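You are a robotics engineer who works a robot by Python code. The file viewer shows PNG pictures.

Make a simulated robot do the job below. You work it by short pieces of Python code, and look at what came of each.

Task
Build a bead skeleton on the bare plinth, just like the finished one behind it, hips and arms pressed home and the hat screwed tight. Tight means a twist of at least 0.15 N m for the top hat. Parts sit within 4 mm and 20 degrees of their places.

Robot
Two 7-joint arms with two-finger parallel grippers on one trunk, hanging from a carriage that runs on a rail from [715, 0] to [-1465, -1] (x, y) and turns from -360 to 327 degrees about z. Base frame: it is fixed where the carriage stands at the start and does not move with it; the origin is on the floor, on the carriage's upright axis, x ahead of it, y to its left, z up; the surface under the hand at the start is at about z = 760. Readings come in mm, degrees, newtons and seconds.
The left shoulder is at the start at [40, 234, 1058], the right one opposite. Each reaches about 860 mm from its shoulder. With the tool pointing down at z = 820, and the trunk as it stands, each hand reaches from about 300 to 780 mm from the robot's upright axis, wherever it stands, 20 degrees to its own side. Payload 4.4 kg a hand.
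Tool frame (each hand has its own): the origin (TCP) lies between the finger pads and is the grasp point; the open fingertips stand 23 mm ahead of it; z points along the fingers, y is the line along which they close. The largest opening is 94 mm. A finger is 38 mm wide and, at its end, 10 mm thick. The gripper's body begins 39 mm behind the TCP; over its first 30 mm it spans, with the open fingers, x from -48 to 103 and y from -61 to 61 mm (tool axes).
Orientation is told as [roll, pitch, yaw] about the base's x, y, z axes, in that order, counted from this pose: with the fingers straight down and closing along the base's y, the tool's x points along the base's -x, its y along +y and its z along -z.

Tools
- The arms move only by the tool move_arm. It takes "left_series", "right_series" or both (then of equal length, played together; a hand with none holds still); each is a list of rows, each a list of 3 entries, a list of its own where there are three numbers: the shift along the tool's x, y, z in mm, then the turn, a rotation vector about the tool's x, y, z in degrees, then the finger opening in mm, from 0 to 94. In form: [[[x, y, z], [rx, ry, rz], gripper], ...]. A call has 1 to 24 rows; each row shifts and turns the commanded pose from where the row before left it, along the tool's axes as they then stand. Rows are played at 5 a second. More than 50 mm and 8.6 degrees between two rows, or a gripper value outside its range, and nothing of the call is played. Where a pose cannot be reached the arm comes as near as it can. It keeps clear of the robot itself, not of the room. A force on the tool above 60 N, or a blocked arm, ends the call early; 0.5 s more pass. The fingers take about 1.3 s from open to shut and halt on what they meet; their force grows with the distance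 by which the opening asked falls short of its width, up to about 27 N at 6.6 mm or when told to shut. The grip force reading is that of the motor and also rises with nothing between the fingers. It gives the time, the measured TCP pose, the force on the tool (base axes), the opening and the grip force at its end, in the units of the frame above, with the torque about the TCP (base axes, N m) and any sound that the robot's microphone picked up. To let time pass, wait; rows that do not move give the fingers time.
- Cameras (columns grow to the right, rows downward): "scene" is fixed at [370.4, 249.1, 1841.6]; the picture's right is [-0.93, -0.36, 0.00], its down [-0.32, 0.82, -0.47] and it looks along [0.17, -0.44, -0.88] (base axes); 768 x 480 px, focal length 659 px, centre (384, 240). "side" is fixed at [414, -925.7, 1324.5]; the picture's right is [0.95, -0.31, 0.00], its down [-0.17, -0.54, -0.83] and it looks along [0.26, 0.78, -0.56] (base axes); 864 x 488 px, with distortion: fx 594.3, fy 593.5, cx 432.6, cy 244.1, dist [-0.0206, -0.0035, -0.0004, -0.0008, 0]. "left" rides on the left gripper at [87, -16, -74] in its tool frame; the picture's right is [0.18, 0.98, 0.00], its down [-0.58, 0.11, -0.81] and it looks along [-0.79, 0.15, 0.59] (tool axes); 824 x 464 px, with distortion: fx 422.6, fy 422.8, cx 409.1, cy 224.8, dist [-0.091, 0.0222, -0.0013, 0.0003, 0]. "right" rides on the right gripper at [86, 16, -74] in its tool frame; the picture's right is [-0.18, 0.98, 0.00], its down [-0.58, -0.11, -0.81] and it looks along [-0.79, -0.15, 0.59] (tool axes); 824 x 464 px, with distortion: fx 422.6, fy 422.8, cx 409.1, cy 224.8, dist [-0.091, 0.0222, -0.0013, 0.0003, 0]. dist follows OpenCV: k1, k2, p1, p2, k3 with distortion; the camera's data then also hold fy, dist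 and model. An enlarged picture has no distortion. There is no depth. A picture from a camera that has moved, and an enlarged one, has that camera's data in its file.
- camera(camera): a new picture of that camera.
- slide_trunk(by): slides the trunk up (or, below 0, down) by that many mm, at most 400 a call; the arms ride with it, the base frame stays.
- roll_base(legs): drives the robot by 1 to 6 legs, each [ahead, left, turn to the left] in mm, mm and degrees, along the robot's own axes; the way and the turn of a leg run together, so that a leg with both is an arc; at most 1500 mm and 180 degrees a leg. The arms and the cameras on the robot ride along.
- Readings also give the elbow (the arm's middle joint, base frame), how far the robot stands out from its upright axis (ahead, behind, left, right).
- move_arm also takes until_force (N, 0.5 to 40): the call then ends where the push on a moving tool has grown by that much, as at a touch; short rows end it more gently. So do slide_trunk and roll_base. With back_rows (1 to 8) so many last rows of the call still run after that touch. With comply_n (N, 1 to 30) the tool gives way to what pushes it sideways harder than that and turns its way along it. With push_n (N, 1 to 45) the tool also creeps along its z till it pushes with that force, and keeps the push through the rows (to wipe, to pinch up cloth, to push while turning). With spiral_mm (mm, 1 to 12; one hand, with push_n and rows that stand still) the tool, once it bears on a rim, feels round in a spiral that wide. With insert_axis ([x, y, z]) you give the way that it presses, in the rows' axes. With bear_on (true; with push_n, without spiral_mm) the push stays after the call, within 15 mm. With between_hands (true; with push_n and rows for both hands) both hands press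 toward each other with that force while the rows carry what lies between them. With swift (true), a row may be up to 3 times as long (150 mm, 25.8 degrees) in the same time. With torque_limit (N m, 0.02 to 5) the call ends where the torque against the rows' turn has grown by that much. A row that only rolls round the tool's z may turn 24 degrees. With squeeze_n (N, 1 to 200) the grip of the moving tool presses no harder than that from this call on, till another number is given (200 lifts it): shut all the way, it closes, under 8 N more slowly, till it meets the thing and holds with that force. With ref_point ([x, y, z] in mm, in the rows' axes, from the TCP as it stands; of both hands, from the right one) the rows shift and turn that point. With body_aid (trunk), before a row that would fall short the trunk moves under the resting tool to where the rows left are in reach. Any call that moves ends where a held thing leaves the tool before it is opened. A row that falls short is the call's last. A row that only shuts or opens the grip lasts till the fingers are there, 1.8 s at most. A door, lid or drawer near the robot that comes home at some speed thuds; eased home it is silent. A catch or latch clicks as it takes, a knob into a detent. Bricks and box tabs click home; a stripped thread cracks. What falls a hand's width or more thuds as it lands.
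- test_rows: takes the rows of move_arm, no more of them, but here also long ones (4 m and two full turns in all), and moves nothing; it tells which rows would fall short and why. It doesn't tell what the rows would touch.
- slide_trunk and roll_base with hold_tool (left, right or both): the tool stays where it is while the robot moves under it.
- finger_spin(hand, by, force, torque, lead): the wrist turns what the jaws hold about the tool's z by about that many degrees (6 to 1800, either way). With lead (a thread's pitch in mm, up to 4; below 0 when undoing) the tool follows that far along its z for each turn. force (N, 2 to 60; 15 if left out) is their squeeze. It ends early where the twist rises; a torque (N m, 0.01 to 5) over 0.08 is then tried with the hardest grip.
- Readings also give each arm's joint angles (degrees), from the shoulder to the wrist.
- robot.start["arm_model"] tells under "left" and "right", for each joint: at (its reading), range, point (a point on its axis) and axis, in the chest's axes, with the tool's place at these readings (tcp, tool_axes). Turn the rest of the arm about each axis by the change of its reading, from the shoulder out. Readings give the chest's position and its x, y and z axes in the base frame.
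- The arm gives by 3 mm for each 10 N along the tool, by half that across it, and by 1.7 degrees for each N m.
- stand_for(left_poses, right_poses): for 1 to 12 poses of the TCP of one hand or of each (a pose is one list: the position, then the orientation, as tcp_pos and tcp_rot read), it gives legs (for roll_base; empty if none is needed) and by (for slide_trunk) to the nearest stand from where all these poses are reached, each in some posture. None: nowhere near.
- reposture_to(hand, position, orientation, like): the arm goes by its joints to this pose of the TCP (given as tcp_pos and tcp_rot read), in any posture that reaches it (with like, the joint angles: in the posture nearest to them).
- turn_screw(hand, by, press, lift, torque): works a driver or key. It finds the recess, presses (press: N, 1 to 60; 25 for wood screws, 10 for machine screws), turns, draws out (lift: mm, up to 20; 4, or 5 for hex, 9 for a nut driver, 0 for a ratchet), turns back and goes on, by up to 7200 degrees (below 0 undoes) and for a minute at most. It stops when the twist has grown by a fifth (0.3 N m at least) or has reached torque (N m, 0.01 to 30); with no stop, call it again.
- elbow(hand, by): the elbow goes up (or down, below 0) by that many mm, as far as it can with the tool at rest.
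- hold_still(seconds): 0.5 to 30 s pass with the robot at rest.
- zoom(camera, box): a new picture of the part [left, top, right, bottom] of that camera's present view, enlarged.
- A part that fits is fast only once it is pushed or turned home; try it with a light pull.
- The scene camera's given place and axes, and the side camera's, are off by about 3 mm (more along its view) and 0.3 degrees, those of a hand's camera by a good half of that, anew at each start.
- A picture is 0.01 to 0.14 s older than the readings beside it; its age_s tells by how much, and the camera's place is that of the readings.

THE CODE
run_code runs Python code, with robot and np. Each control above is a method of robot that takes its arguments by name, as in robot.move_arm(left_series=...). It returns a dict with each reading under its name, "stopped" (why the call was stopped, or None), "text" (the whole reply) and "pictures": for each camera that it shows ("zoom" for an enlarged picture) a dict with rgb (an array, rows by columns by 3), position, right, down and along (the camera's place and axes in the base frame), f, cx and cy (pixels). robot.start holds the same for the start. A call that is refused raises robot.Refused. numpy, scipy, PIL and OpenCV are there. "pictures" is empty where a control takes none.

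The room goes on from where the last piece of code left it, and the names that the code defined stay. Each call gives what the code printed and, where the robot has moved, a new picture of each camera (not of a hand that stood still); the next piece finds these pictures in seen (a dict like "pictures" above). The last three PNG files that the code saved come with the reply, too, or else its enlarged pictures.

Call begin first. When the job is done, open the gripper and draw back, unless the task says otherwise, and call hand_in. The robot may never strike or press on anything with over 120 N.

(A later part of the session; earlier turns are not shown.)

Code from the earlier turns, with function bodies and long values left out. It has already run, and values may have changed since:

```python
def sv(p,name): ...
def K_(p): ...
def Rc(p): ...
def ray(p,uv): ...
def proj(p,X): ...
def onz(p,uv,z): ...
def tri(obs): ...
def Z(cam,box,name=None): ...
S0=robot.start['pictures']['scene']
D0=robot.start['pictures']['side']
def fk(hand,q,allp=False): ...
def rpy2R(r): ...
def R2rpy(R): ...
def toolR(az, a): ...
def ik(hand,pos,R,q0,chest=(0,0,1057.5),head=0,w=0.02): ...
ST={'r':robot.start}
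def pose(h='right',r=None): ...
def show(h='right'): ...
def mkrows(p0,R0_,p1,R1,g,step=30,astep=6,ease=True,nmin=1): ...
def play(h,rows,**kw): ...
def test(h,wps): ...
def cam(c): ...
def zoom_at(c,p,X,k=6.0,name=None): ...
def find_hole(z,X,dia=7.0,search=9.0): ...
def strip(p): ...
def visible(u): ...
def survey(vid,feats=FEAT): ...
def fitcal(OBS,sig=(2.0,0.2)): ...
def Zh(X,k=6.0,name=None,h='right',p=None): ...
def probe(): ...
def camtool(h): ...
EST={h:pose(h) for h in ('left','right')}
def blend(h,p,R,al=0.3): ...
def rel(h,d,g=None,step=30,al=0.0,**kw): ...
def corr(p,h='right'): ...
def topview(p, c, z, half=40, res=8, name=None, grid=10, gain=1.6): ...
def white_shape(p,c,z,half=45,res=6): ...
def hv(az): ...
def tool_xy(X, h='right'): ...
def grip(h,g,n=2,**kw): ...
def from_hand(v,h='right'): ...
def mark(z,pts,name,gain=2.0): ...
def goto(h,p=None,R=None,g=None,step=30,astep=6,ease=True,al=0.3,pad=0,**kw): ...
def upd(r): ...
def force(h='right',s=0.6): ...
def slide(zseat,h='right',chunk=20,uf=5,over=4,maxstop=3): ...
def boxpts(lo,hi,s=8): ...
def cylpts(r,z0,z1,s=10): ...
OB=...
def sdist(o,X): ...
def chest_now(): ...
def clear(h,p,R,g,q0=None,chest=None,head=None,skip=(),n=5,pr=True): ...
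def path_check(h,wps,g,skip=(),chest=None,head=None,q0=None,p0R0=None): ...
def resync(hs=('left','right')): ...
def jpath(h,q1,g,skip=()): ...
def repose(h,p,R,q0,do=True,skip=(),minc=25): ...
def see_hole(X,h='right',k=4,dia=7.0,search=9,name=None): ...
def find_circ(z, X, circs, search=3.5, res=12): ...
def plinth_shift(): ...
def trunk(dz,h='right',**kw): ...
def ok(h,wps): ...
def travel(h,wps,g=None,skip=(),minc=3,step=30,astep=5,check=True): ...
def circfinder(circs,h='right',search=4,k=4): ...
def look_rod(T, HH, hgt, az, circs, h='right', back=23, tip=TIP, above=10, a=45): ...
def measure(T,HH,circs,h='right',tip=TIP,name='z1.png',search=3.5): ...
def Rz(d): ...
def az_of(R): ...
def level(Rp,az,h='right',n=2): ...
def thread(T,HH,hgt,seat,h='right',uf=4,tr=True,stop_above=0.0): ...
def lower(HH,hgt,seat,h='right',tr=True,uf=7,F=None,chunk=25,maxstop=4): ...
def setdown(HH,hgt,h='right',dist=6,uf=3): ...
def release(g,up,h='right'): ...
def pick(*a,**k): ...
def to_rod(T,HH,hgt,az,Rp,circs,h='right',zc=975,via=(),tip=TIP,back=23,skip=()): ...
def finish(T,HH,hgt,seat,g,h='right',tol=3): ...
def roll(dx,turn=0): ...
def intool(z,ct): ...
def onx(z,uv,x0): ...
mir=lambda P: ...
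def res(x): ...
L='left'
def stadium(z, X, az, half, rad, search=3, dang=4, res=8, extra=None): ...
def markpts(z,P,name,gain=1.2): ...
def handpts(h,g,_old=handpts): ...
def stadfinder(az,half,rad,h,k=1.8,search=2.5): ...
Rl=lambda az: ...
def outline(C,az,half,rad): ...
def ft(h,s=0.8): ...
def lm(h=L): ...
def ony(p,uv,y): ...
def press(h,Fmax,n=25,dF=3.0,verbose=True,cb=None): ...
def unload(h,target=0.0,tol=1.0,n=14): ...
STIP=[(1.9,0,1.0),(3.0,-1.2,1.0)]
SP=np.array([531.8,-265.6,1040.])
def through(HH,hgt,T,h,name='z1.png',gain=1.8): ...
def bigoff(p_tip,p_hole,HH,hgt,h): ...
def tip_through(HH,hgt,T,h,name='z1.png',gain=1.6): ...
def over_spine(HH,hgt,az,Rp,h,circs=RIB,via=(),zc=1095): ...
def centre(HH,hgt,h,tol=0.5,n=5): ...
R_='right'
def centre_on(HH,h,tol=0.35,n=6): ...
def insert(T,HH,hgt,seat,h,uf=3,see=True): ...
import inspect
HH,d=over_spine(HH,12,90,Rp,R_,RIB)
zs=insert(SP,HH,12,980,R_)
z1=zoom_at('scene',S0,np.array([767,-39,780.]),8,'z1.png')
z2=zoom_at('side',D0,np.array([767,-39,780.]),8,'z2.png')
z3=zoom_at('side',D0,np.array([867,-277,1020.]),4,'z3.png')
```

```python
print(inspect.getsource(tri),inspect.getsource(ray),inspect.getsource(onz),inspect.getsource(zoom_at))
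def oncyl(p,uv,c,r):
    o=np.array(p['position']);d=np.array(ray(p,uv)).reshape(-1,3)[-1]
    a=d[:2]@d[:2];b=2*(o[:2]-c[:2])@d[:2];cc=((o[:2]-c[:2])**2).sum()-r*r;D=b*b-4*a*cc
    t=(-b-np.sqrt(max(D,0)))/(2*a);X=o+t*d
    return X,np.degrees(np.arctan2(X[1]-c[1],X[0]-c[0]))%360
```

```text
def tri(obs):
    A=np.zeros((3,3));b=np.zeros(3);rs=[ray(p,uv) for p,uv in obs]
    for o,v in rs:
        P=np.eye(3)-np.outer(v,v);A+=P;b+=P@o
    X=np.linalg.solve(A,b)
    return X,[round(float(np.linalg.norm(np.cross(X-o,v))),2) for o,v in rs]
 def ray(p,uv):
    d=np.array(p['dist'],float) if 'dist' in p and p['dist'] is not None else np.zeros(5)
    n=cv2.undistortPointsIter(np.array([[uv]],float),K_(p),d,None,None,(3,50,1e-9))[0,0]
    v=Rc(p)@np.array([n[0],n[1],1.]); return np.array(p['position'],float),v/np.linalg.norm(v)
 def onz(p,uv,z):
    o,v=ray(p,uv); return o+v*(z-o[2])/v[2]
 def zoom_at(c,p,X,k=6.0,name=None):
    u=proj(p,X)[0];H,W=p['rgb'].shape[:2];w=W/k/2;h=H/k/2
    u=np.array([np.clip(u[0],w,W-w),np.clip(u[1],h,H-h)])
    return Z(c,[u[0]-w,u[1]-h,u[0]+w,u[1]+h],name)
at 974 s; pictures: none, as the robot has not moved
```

```python
def oncyl(p,uv,c,r):
    o,d=ray(p,uv);c=np.array(c,float)
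    a=d[:2]@d[:2];b=2*(o[:2]-c[:2])@d[:2];cc=((o[:2]-c[:2])**2).sum()-r*r;D=b*b-4*a*cc
    t=(-b-np.sqrt(max(D,0)))/(2*a);X=o+t*d
    return X.round(1),round(np.degrees(np.arctan2(X[1]-c[1],X[0]-c[0]))%360,1)
print(tri([(z1,(361,212)),(z2,(456.5,150))]))
for zt in (798,800,802):
    c=onz(z2,(456.5,150),zt);c1=onz(z1,(361,212),zt);print(zt,c,c1)
    print('  side near eye',oncyl(z2,(406,239),c,20.5),'nose',oncyl(z2,(375,257),c,20),'scene eye',oncyl(z1,(441,295),c1,20.5))
# model
for cx in (867,870):
    pass
e=(423,253);print('scale px/mm',z2['f']/np.linalg.norm(c-z2['position']),z3['f']/np.linalg.norm(np.array([867,-277,1020.])-z3['position']))
cm=onz(z3,(479,107),1064);print('model hat top',cm)
print('model eye',oncyl(z3,e,cm,20.5),'nose',oncyl(z3,(398,267),cm,20))
```

```text
(array([769.71, -38.77, 801.44]), [3.13, 3.13])
798 [775.76 -31.32 798.  ] [767.7  -38.95 798.  ]
  side near eye (array([759.2, -43.4, 783.9]), np.float64(216.3)) nose (array([755.8, -32.8, 773.9]), np.float64(184.3)) scene eye (array([748.3, -32.2, 784.1]), np.float64(160.8))
800 [774.38 -34.72 800.  ] [766.94 -38.39 800.  ]
  side near eye (array([757.9, -46.9, 786. ]), np.float64(216.4)) nose (array([754.5, -36.4, 776.1]), np.float64(184.7)) scene eye (array([747.6, -31.6, 786.2]), np.float64(160.8))
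802 [773.01 -38.12 802.  ] [766.18 -37.84 802.  ]
  side near eye (array([756.5, -50.3, 788.1]), np.float64(216.5)) nose (array([753.1, -39.9, 778.3]), np.float64(185.2)) scene eye (array([746.8, -31.1, 788.3]), np.float64(160.7))
scale px/mm 4.33231318903526 2.7608385411490493
model hat top [ 881.21 -269.83 1064.  ]
model eye (array([ 862.8, -278.8, 1018.4]), np.float64(206.1)) nose (array([ 861.3, -267.9, 1009.3]), np.float64(174.4))
at 974 s; pictures: none, as the robot has not moved
```

```python
roll(125)
X=np.array([767,-38.5,800.]);az=-50;t=X-hv(az)*25
travel(L,[((t[0],t[1],1080),toolR(az,45)),((t[0],t[1],880),toolR(az,45))],g=58,step=22)
show(L);clear(L,*EST[L],58)
z=Zh(X-[0,0,10],3.5,'z1.png',L)
for zt in (798,800,802):
    print(zt,find_circ(z,np.array(onz(z,proj(z,X)[0],zt)),[(3.5,0,1),(14,0,1)],4))
```

```text
base [193.6, -0.4, -0.2] [195.4, -0.7, 1188.9]
  clear [(53, 'fing-skull'), (102, 'body-skull'), (123, 'body-table'), (123, 'body-web')]
left t 981.2 pos [750.5, -18.4, 879.6] rot [-0.2, 45.2, 130.2] F [-0.1, 0.0, 0.6] T [0.0, 0.04, -0.04] gap 58.2 gf 0.1 q [57.2, 25.2, -78.0, 97.8, -138.1, 48.9, 26.6] elb [536.0, 364.3, 1003.7]
  q [  57.   25.  -78.   98. -138.   49.   27.] err 0.0 elb [ 537.  364. 1004.] [(52, 'fing', 'skull'), (102, 'body', 'skull'), (122, 'body', 'table'), (123, 'body', 'web'), (130, 'fing', 'web')]
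798 (array([768.06, -37.92, 798.  ]), 10.88282299041748)
800 (array([768.08, -37.67, 800.  ]), 9.879950523376465)
802 (array([768.1, -37.5, 802. ]), 7.493647575378418)
at 981 s; pictures: scene, right, left, side, z1.png
```

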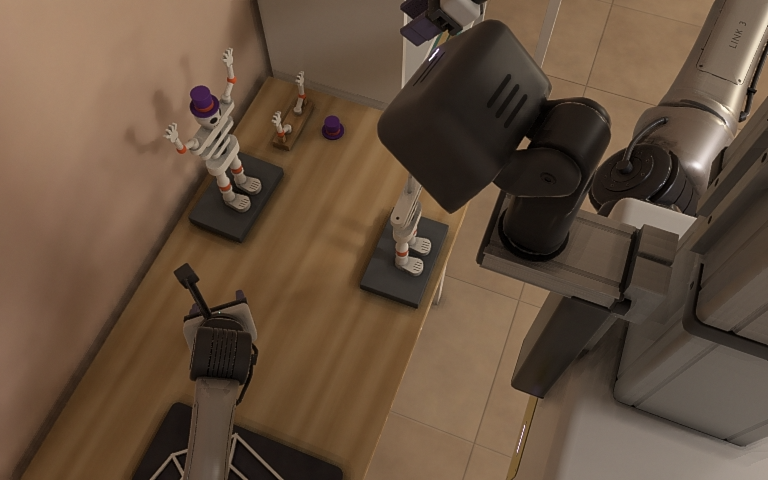

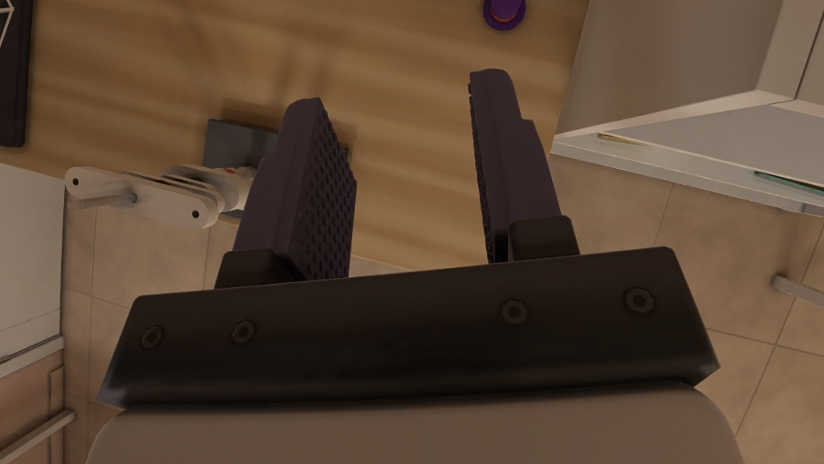

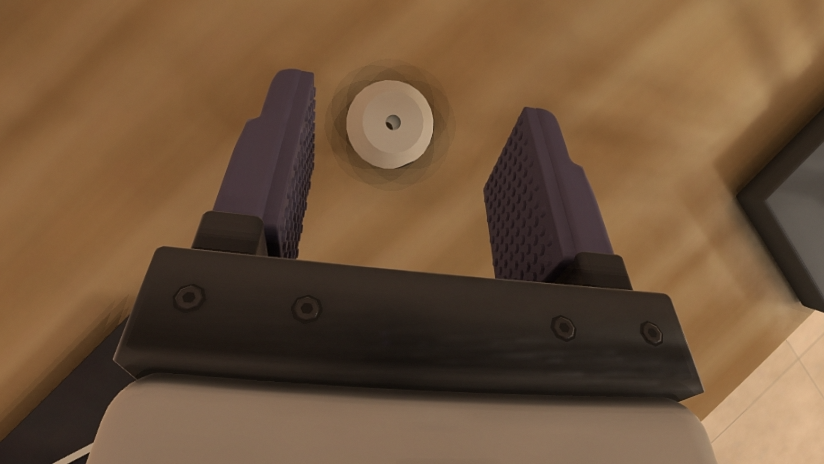

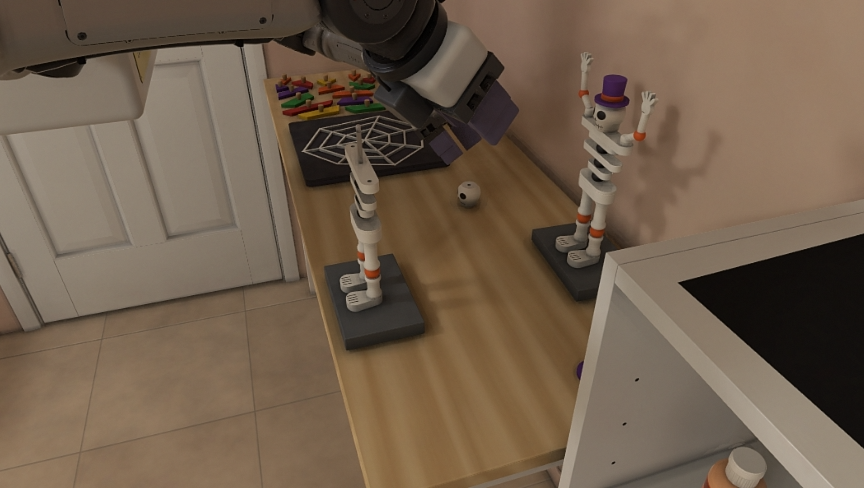

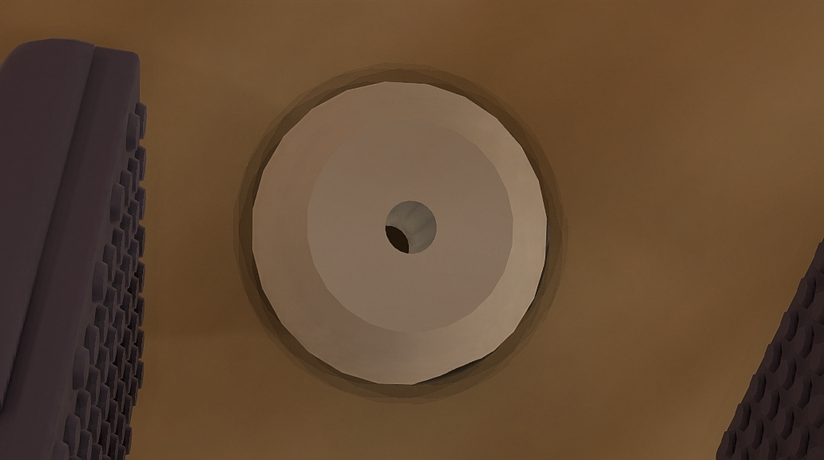

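```python
SK=[(3.5,0,1),(14,0,1)]
X=np.array([768.1,-37.8,799.])
HH,Rp=pick(X,-50,6.0,56,795,h=L,a=45,pre=25,touch=False,finder=circfinder(SK,L,3))
H=from_hand(HH,L);z=Zh(H,3,'z1.png',L);print(find_circ(z,H,SK,2),H)
z2=zoom_at('side',D0,H-[0,0,15],6,'z2.png')
```

```text
seen [767.27 -36.05 799.  ] [  3.92   0.71 -21.18]
  before grip [ 6.5  -0.83  4.  ]
left t 990.1 pos [763.9, -33.4, 795.4] rot [0.8, 45.1, 130.2] F [0.2, 0.7, 0.5] T [0.02, 0.01, 0.02] gap 39.6 gf 26.8 q [52.4, 20.0, -80.7, 84.1, -139.5, 38.8, 21.8] elb [529.1, 330.1, 971.2]
  gripped [ 5.72 -0.01  4.  ]
left t 991.4 pos [763.1, -33.4, 824.9] rot [0.7, 45.1, 130.2] F [0.4, -0.7, -0.7] T [0.01, 0.03, -0.03] gap 39.6 gf 27.4 q [54.1, 21.1, -79.5, 88.0, -138.6, 42.4, 22.7] elb [531.9, 340.5, 983.8]
(array([766.43, -36.38, 829.  ]), 5.871894359588623) [766.43 -36.38 829.  ]
at 991 s; pictures: scene, left, side, z1.png, z2.png
```

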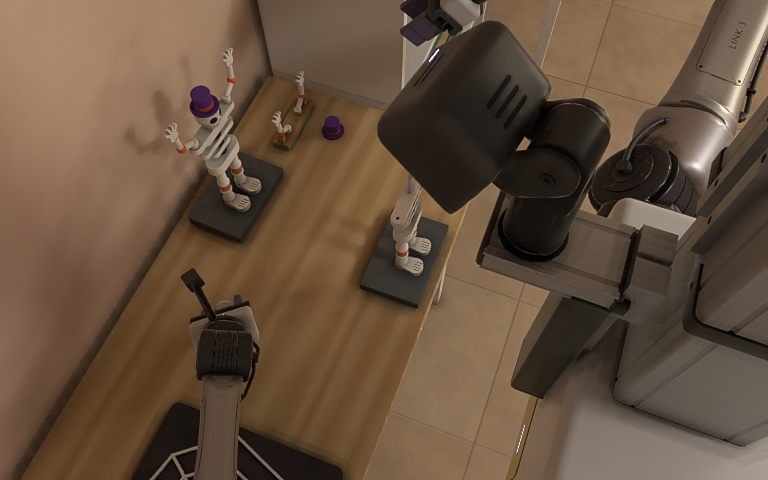

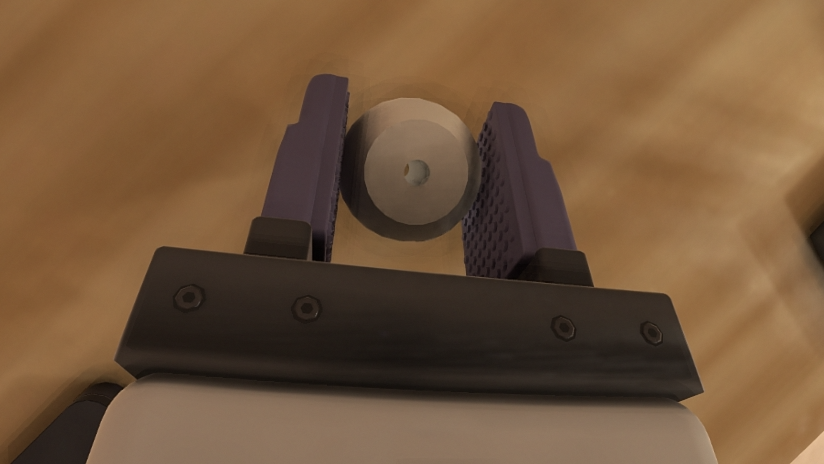

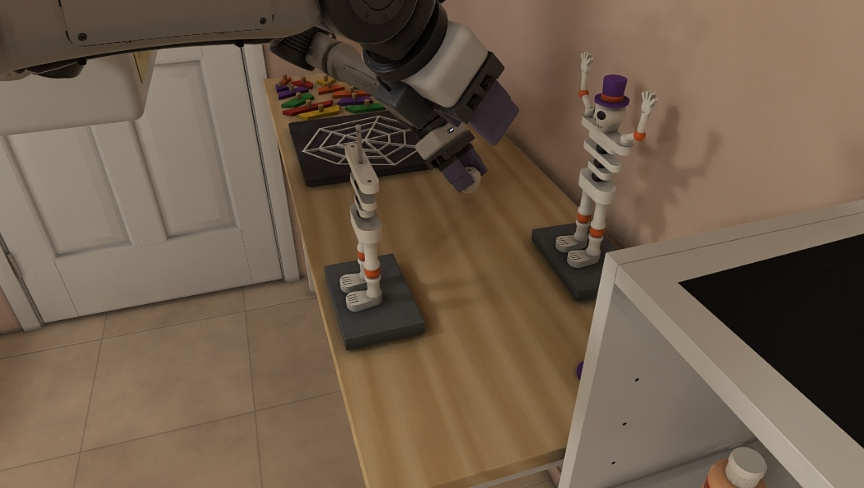

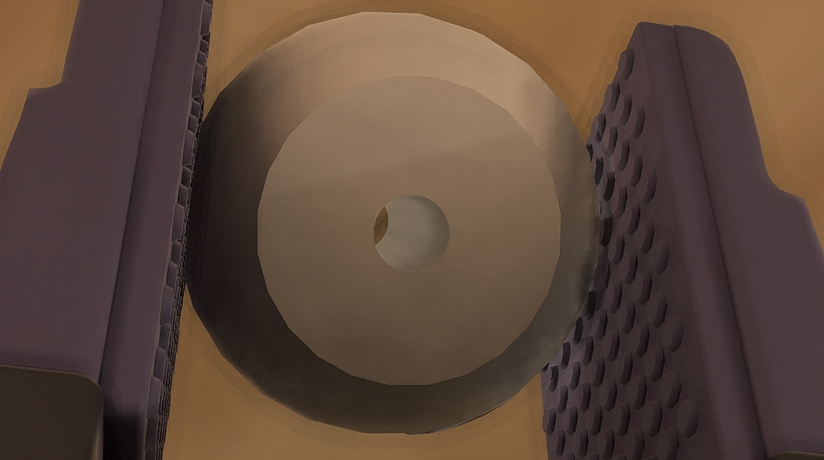

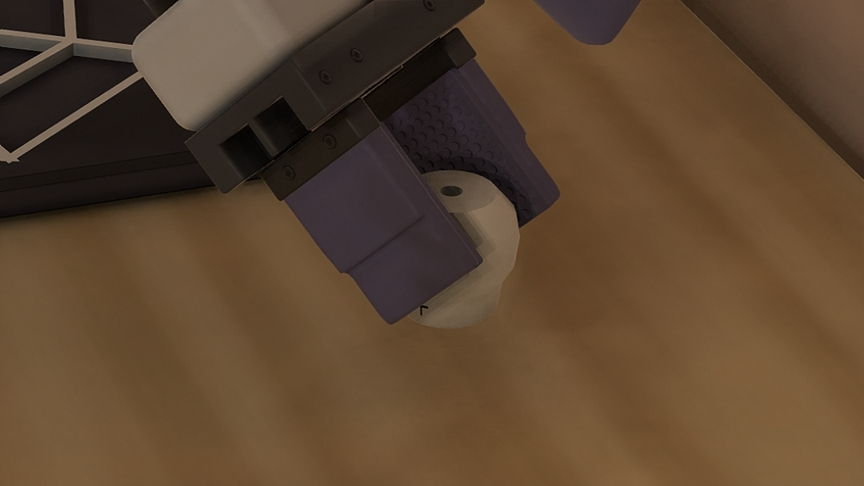

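```python
del OB['skull']
H=from_hand(HH,L);z=Zh(H,6,None,L);mark(z,[(H,7,(0,255,0)),(H-[0,0,39],7,(0,255,255))],'z2.png',1.5)
SPn=np.array([531.,-266.3,1040.])
T,HH=to_rod(SPn,HH,39,-59,Rp,SK,h=L,zc=1110,via=[((640,-120,1110),Rz(-9)@Rp)],tip=STIP,back=36)
print(T,HH)
```

```text
clear [(52, 'fing-spine'), (87, 'fing-skel'), (91, 'body-table'), (105, 'body-web')]
  tilt left [-0.18 -0.28  0.21]
left t 1000.4 pos [508.5, -231.1, 1083.9] rot [1.0, 44.8, 121.5] F [0.4, -0.6, -0.2] T [0.01, 0.04, -0.03] gap 39.6 gf 27.2 q [77.3, -8.2, -80.3, 116.2, -135.8, 83.3, 60.6] elb [598.4, 148.1, 1113.2]
  hole [ 5.72 -0.01  4.  ] 7.7 tip [ 532.25 -264.3  1040.  ] 7.8
[ 532.25 -264.3  1040.  ] [ 5.72 -0.01  4.  ]
at 1000 s; pictures: scene, left, side, z2.png, z1.png
```

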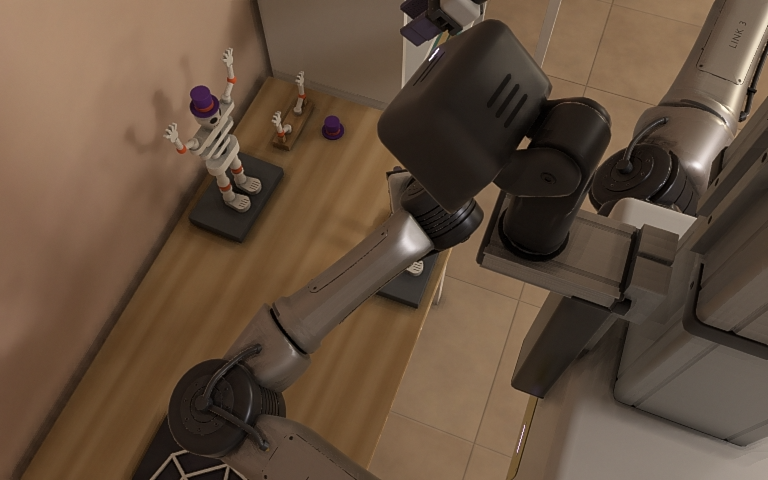

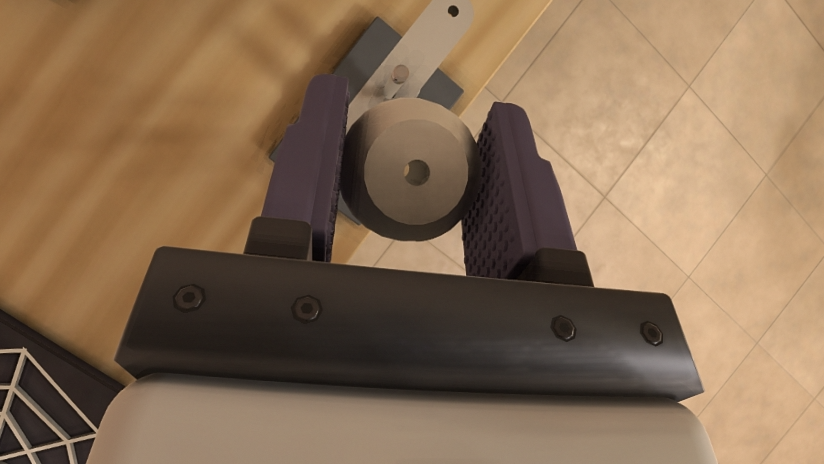

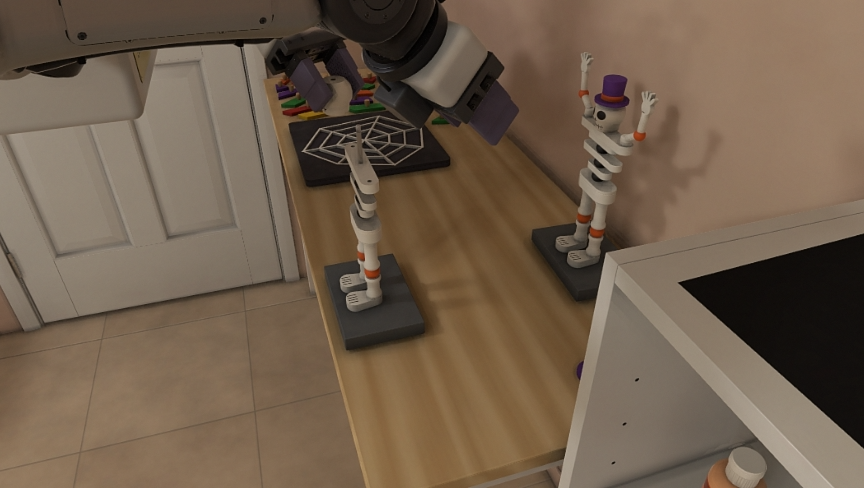

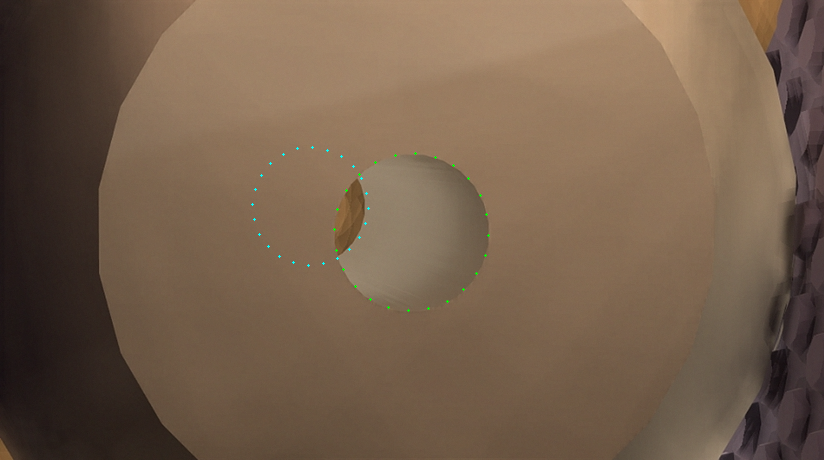

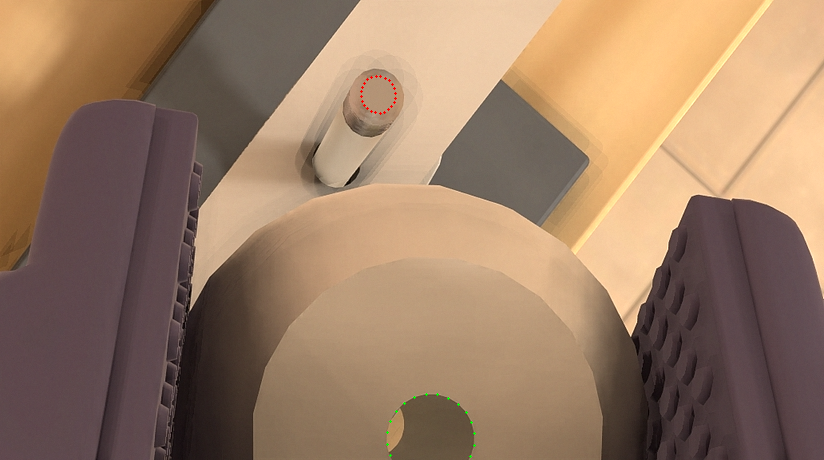

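```python
def see_E(E0,h,k=5,search=4,name=None):
    z=Zh(E0,k,name,h);return find_circ(z,E0,[(2.8,0,1)],search)
E,sc=see_E(np.array([531.,-316,992.]),L);print(E,sc)
z=Zh(T,6,None,L);T,sc=find_circ(z,T,STIP,1.5);print(T,sc)
offT=T-E;print(offT)
d=T-from_hand(HH,L);rel(L,(d[0],d[1],0),step=6,pad=1)
zb=lambda: EST[L][0][2]+HH[2]-39
r=trunk(1044-zb(),L,until_force=3)
def sk_off():
    E2,sc=see_E(E,L);d=E2+offT-from_hand(HH,L);print('  off',d[:2],round(sc,1),'bottom',round(zb(),1));return d
for i in range(5):
    d=sk_off()
    if np.hypot(d[0],d[1])<0.35: break
    rel(L,(0.8*d[0],0.8*d[1],0),pad=1)
H=from_hand(HH,L);z=Zh(H,6,None,L);mark(z,[(H,7,(0,255,0)),(H-[0,0,39],7,(0,255,255)),(np.r_[H[:2],1040],3.8,(255,0,0)),(np.r_[H[:2],1038.8],6,(255,0,255))],'z1.png',1.5)
z2=zoom_at('side',D0,np.array([535,-266,1045.]),7,'z2.png');show(L)
```

```text
[ 531.58 -313.58  992.  ] 24.306915283203125
[ 532.17 -264.3  1040.  ] 2.664987802505493
[ 0.58 49.28 48.  ]
  off [-0.17  0.17] 23.7 bottom 1044.0
left t 1003.3 pos [529.8, -260.3, 1079.1] rot [0.9, 45.0, 121.6] F [0.2, -0.5, 0.3] T [0.01, 0.01, 0.0] gap 39.6 gf 27.2 q [78.1, -10.8, -80.3, 108.8, -135.1, 79.7, 57.5] elb [589.8, 132.5, 1110.0]
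at 1003 s; pictures: scene, right, left, side, z1.png, z2.png
```

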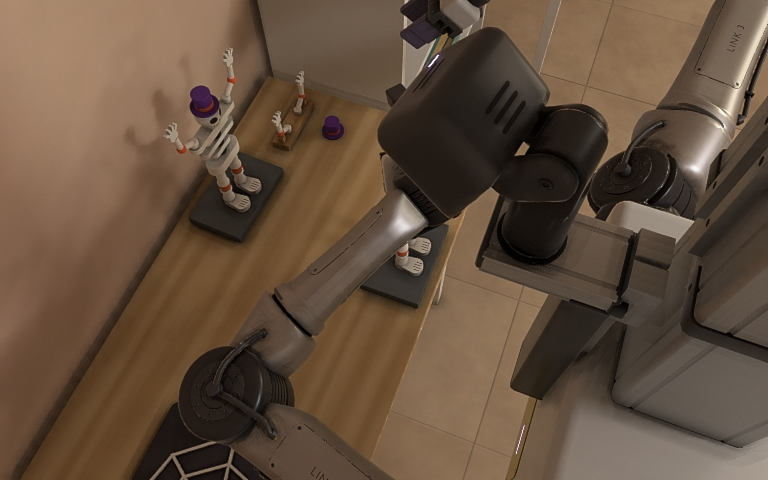

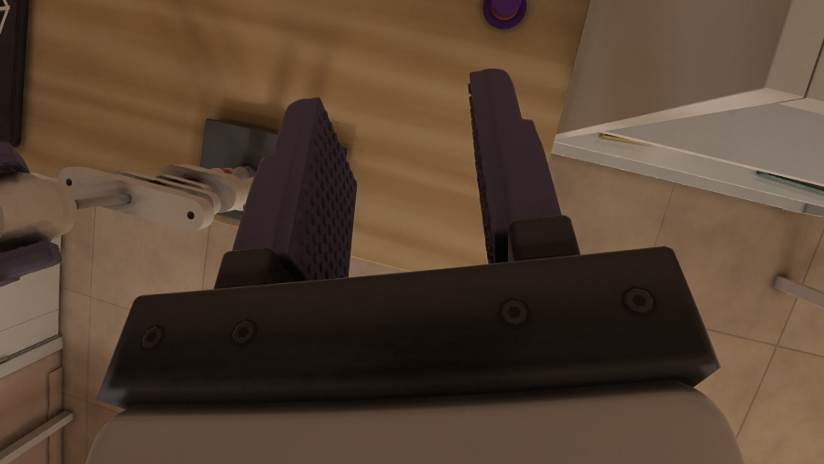

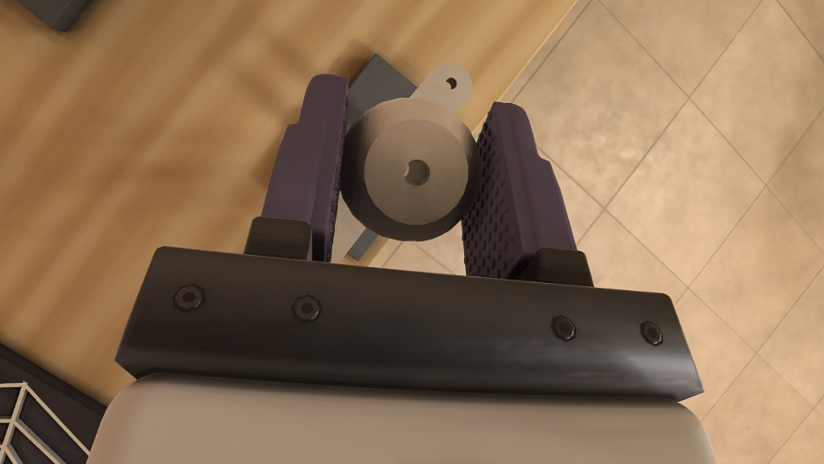

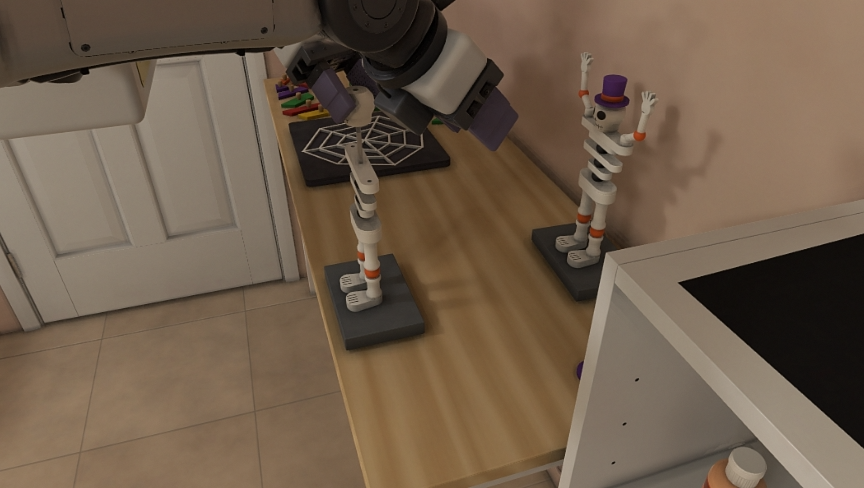

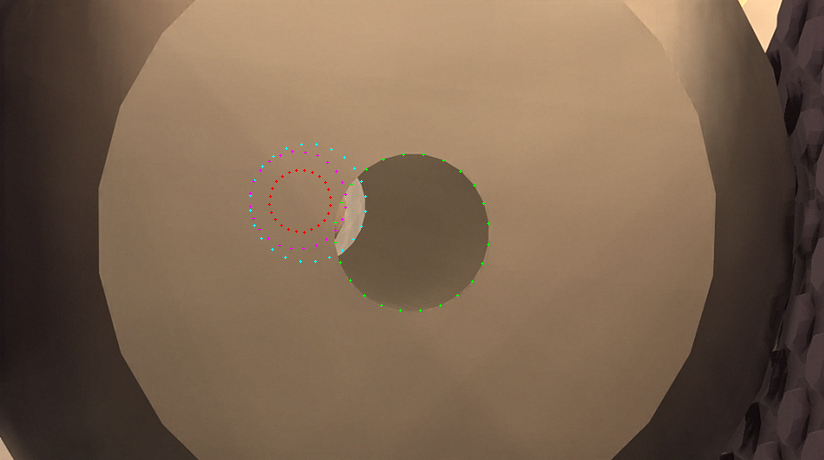

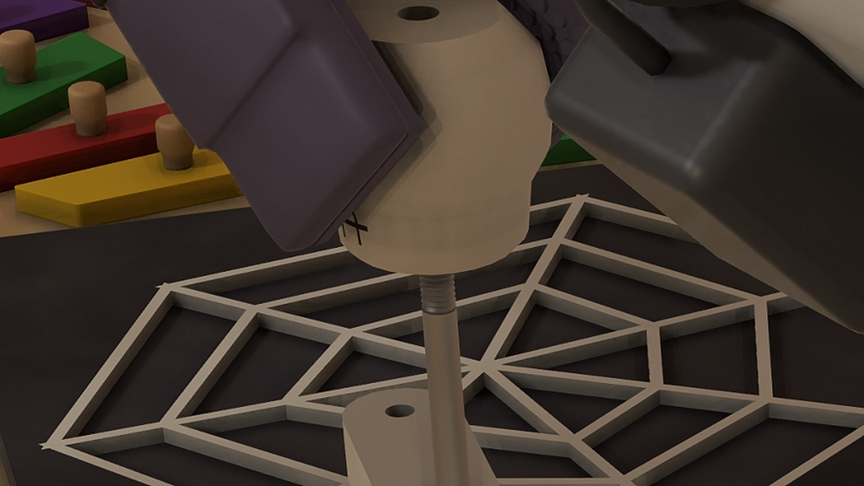

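```python
def creep(h,zb,zto,step=2.0,fz=2.0,fl=0.8,maxtouch=6,cb=None):
    nt=0
    while zb()>zto+0.2:
        r=trunk(-min(step,zb()-zto),h,until_force=2.5);F=force(h,0.5)
        print('  bottom',round(zb(),1),F,'STOP' if r['stopped'] else '')
        if np.hypot(F[0],F[1])>fl:
            rel(h,np.r_[np.clip(F[:2]*0.25,-0.6,0.6),0],pad=1)
        if F[2]>fz or r['stopped']:
            nt+=1
            if F[2]>fz or nt>=maxtouch: return False
    return True
okk=creep(L,zb,1027,2.0)
print(okk);sk_off()
z2=zoom_at('side',D0,np.array([535,-266,1035.]),7,'z2.png');show(L)
```

```text
bottom 1042.0 [ 0.07 -0.26  0.07] 
  bottom 1040.0 [-0.22  0.28 -0.52] 
  bottom 1038.0 [ 0.49  0.08 -0.62] 
  bottom 1036.0 [-0.2  -0.33 -0.2 ] 
  bottom 1034.0 [ 0.31  0.   -0.45] 
  bottom 1032.0 [ 0.15 -0.28 -0.75] 
  bottom 1030.0 [ 0.15  0.33 -0.48] 
  bottom 1028.0 [-0.01  0.4  -0.48] 
  bottom 1027.0 [-0.07  0.16 -0.3 ] 
True
  off [-0.33  0.  ] 25.7 bottom 1027.0
left t 1014.4 pos [529.4, -260.4, 1062.2] rot [0.9, 45.0, 121.6] F [-0.4, 1.3, -0.9] T [0.0, 0.01, -0.01] gap 39.5 gf 26.7 q [78.0, -10.8, -80.4, 108.8, -135.2, 79.7, 57.4] elb [592.9, 128.3, 1095.6]
at 1014 s; pictures: scene, right, left, side, z2.png
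```

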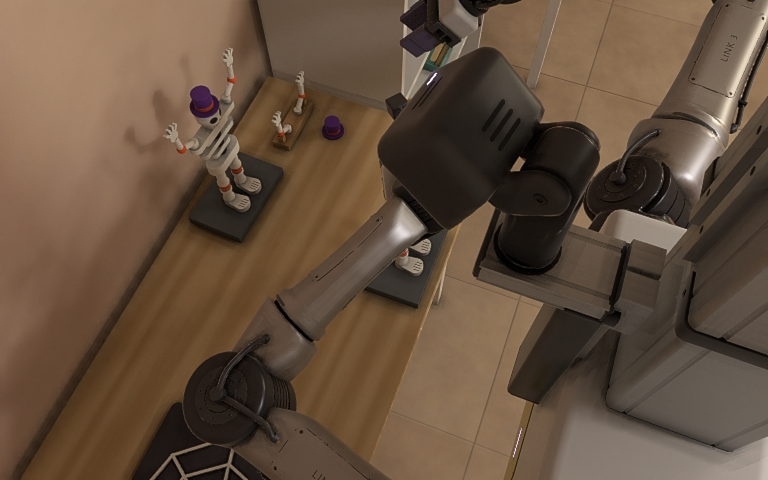

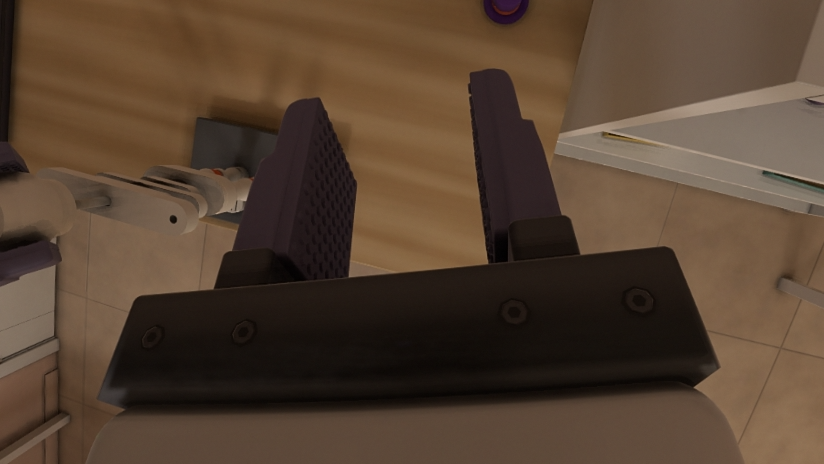

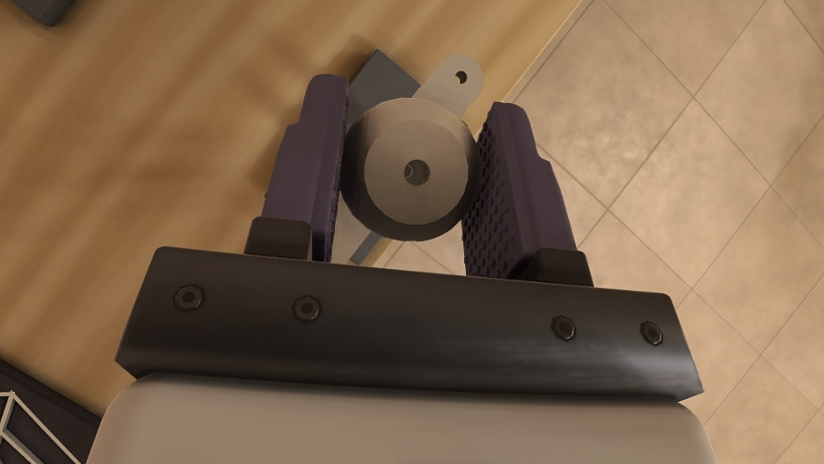

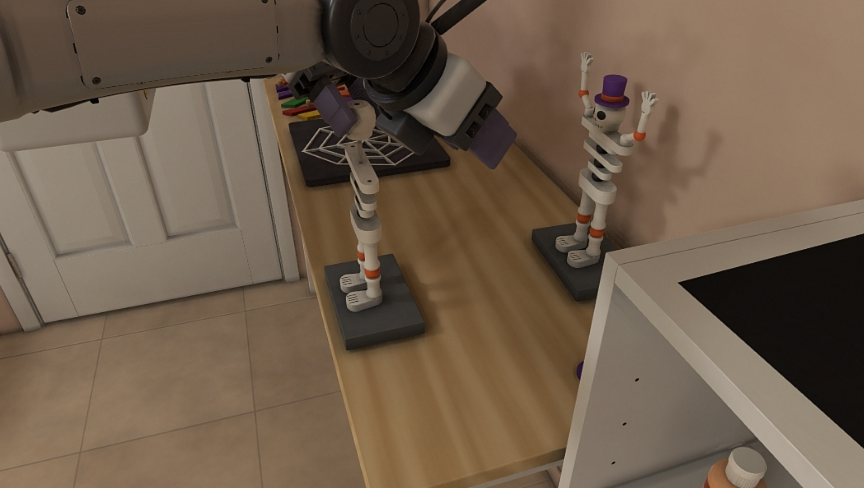

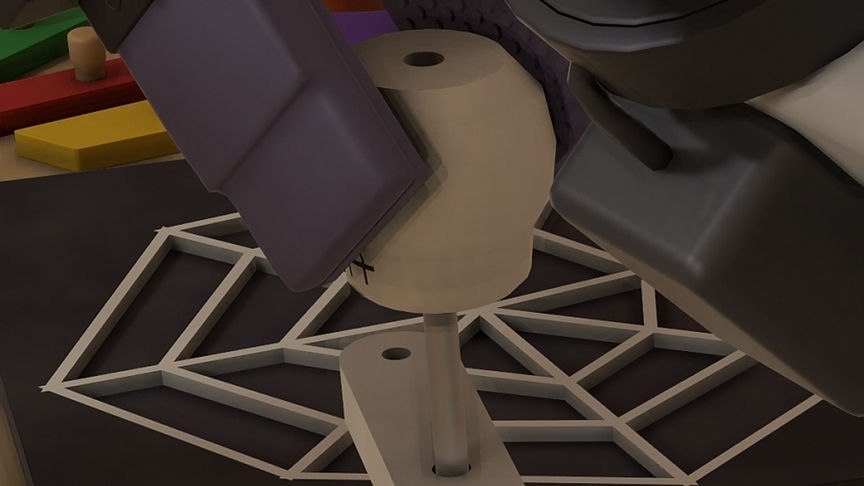

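```python
clear(R_,EST[R_][0]-[0,0,36],EST[R_][1],40,chest=chest_now()[0]-[0,0,36],head=chest_now()[1])
okk=creep(L,zb,995,5.0)
if okk: okk=creep(L,zb,988,1.0,fz=1.5)
print(okk,zb());sk_off()
z2=zoom_at('side',D0,np.array([535,-266,1005.]),6,'z2.png');show(L)
z=Zh(from_hand(HH,L),3,'z1.png',L)
```

```text
q [ 48. 109. -47. 125. -79.  40.   1.] err 0.0 elb [ 173. -598. 1212.] [(99, 'fing', 'cab'), (100, 'body', 'cab'), (133, 'fing', 'skel'), (147, 'body', 'skel'), (154, 'cam', 'cab')]
  bottom 1022.0 [ 0.45 -0.08 -0.29] 
  bottom 1017.0 [-0.52  0.08 -0.26] 
  bottom 1012.0 [-0.4   0.53 -0.29] 
  bottom 1007.0 [-0.42  0.47 -0.24] 
  bottom 1002.0 [ 0.43  0.08 -0.73] 
  bottom 997.0 [-0.55 -0.58 -0.34] 
  bottom 995.0 [ 0.28 -0.1  -0.24] 
  bottom 994.0 [-0.3  -0.18 -0.26] 
  bottom 993.0 [-0.09  0.04 -0.45] 
  bottom 992.0 [-0.22 -0.26 -0.48] 
  bottom 991.0 [ 0.11  0.11 -0.43] 
STOPPED: the force on the tool changed by as much as was asked; the commanded pose is now the measured o
  bottom 991.2 [-0.34 -0.11  0.15] STOP
STOPPED: the force on the tool changed by as much as was asked; the commanded pose is now the measured o
  bottom 991.2 [-0.38  0.06  0.46] STOP
STOPPED: the force on the tool changed by as much as was asked; the commanded pose is now the measured o
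  bottom 991.2 [-0.83 -0.03  0.32] STOP
STOPPED: the force on the tool changed by as much as was asked; the commanded pose is now the measured o
  bottom 991.2 [-0.39 -0.38  0.71] STOP
STOPPED: the force on the tool changed by as much as was asked; the commanded pose is now the measured o
  bottom 991.2 [-0.22  0.1   0.25] STOP
STOPPED: the force on the tool changed by as much as was asked; the commanded pose is now the measured o
  bottom 991.2 [-0.33 -0.24  0.15] STOP
False 991.2
  off [-0.21 -0.33] 26.9 bottom 991.2
left t 1038.2 pos [528.8, -259.2, 1026.2] rot [0.9, 45.0, 121.6] F [1.2, -0.2, 0.5] T [0.03, 0.0, 0.02] gap 39.5 gf 26.7 q [77.7, -10.8, -80.4, 108.9, -135.4, 79.8, 57.3] elb [590.4, 133.0, 1059.8]
at 1038 s; pictures: scene, right, left, side, z2.png, z1.png
```

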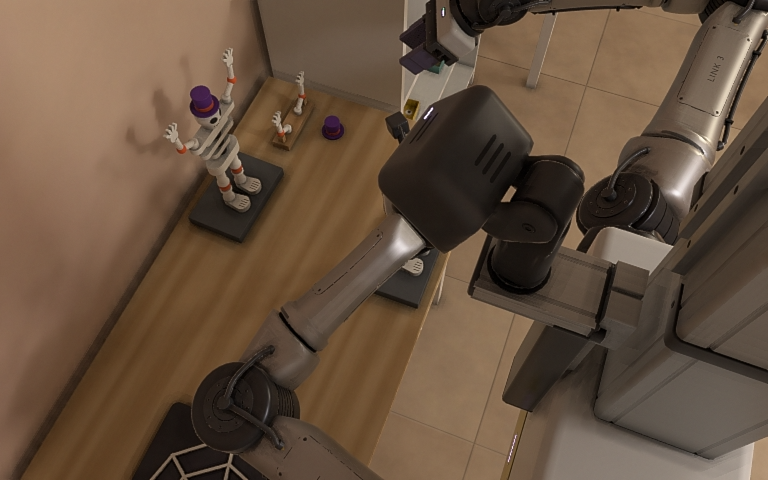

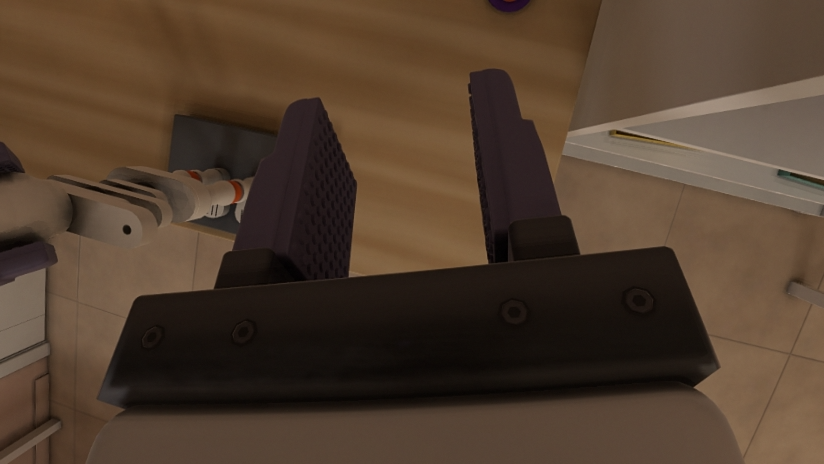

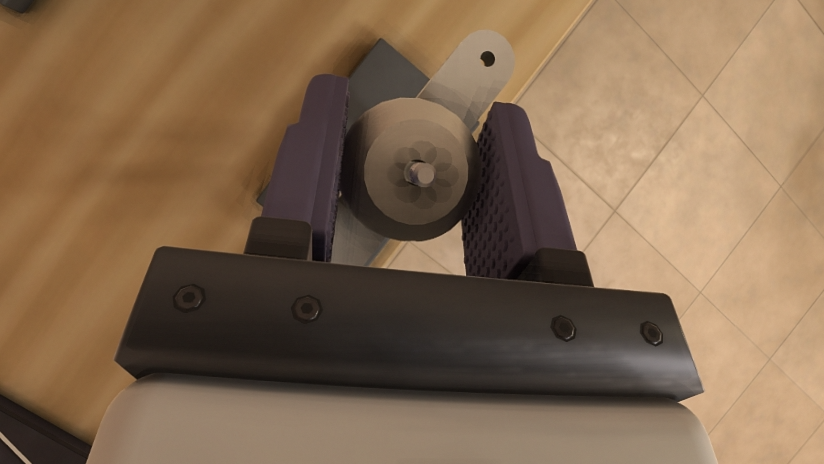

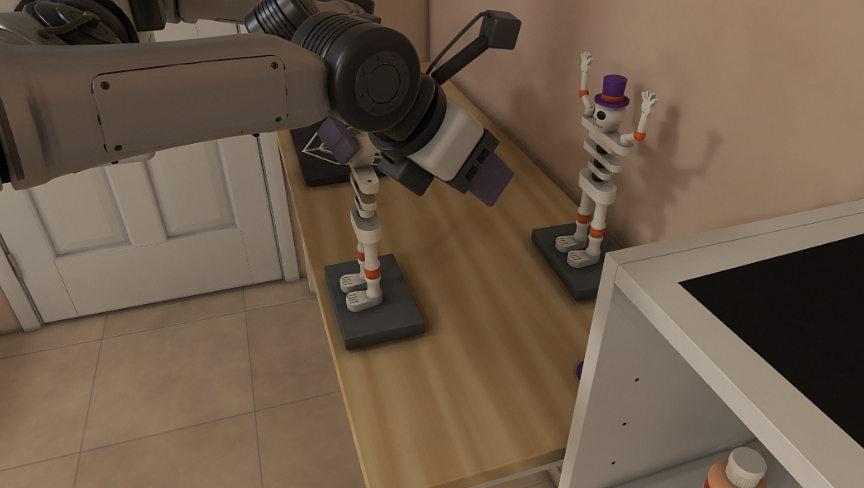

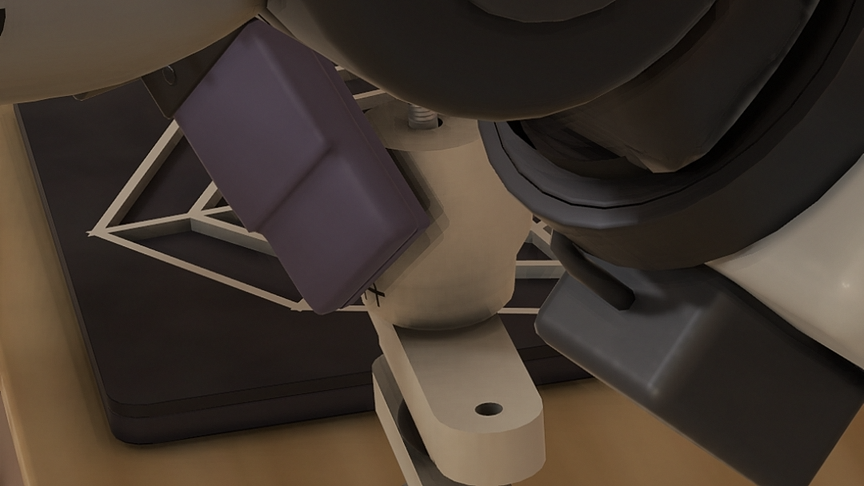

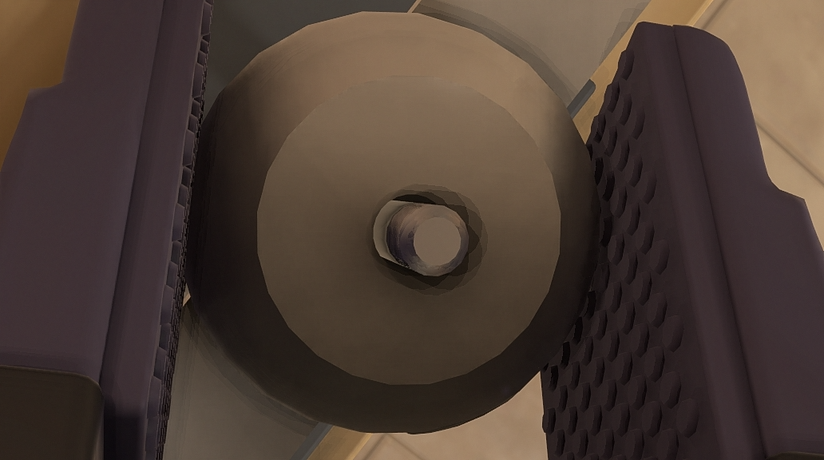

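```python
release(54,1192-ST['r']['chest position'][2],L)
rel(L,np.r_[-hv(-59)[:2]*25,10],step=12);show(L)
OB['skel']=('b',[515,-328,783],[547,-203,993]);OB['head']=('c',[531.5,-265.7],22,1032)
z=Zh(np.array([531.5,-265.7,1030]),3,'z1.png',L)
z2=zoom_at('side',D0,np.array([535,-266,1005.]),6,'z2.png')
print(ST['r']['left_joint angles'],ST['r']['right_joint angles'])
print(robot.start['arm_model']['right'])
```

```text
left t 1044.4 pos [527.9, -259.8, 1086.3] rot [0.9, 45.0, 121.6] F [-0.3, -0.2, -1.3] T [0.0, 0.01, 0.01] gap 53.6 gf 0.1 q [78.2, -10.8, -80.3, 108.9, -135.0, 79.8, 57.5] elb [592.3, 130.6, 1120.2]
left t 1045.5 pos [518.0, -239.2, 1095.2] rot [1.0, 45.0, 121.6] F [-0.1, 0.6, -0.6] T [-0.01, 0.02, -0.03] gap 53.6 gf 0.0 q [78.6, -8.8, -79.2, 114.0, -134.3, 82.4, 59.4] elb [593.9, 147.7, 1122.7]
[78.6, -8.8, -79.2, 114.0, -134.3, 82.4, 59.4] [48.2, 108.9, -47.3, 125.5, -78.8, 39.8, 0.8]
{'at': [91.1, 67.48, -65.02, 103.26, 96.78, -115.17, 37.34], 'range': [[-66.0, 170.0], [-23.0, 147.0], [-147.0, 147.0], [2.0, 144.0], [-164.0, 164.0], [-115.0, 115.0], [-172.0, 172.0]], 'point': [[40.0, -161.4, 0.0], [40.0, -234.3, 0.0], [83.0, -338.1, 0.8], [209.3, -569.4, 16.5], [301.8, -537.8, 64.1], [461.0, -416.1, 158.1], [461.0, -416.2, 103.1]], 'axis': [[0.0, -1.0, 0.0], [0.0192, 0.0, -0.9998], [0.3829, -0.9238, 0.0073], [-0.4074, -0.1617, 0.8988], [0.7191, 0.5498, 0.4249], [0.6071, -0.7946, 0.0008], [0.0002, -0.0008, -1.0]], 'slides': [False, False, False, False, False, False, False], 'tcp': [461.0, -416.2, -3.9], 'tool_axes': [[-1.0, -0.0007, -0.0002], [-0.0007, 1.0, -0.0008], [0.0002, -0.0008, -1.0]]}
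at 1046 s; pictures: scene, right, left, side, z1.png, z2.png
```

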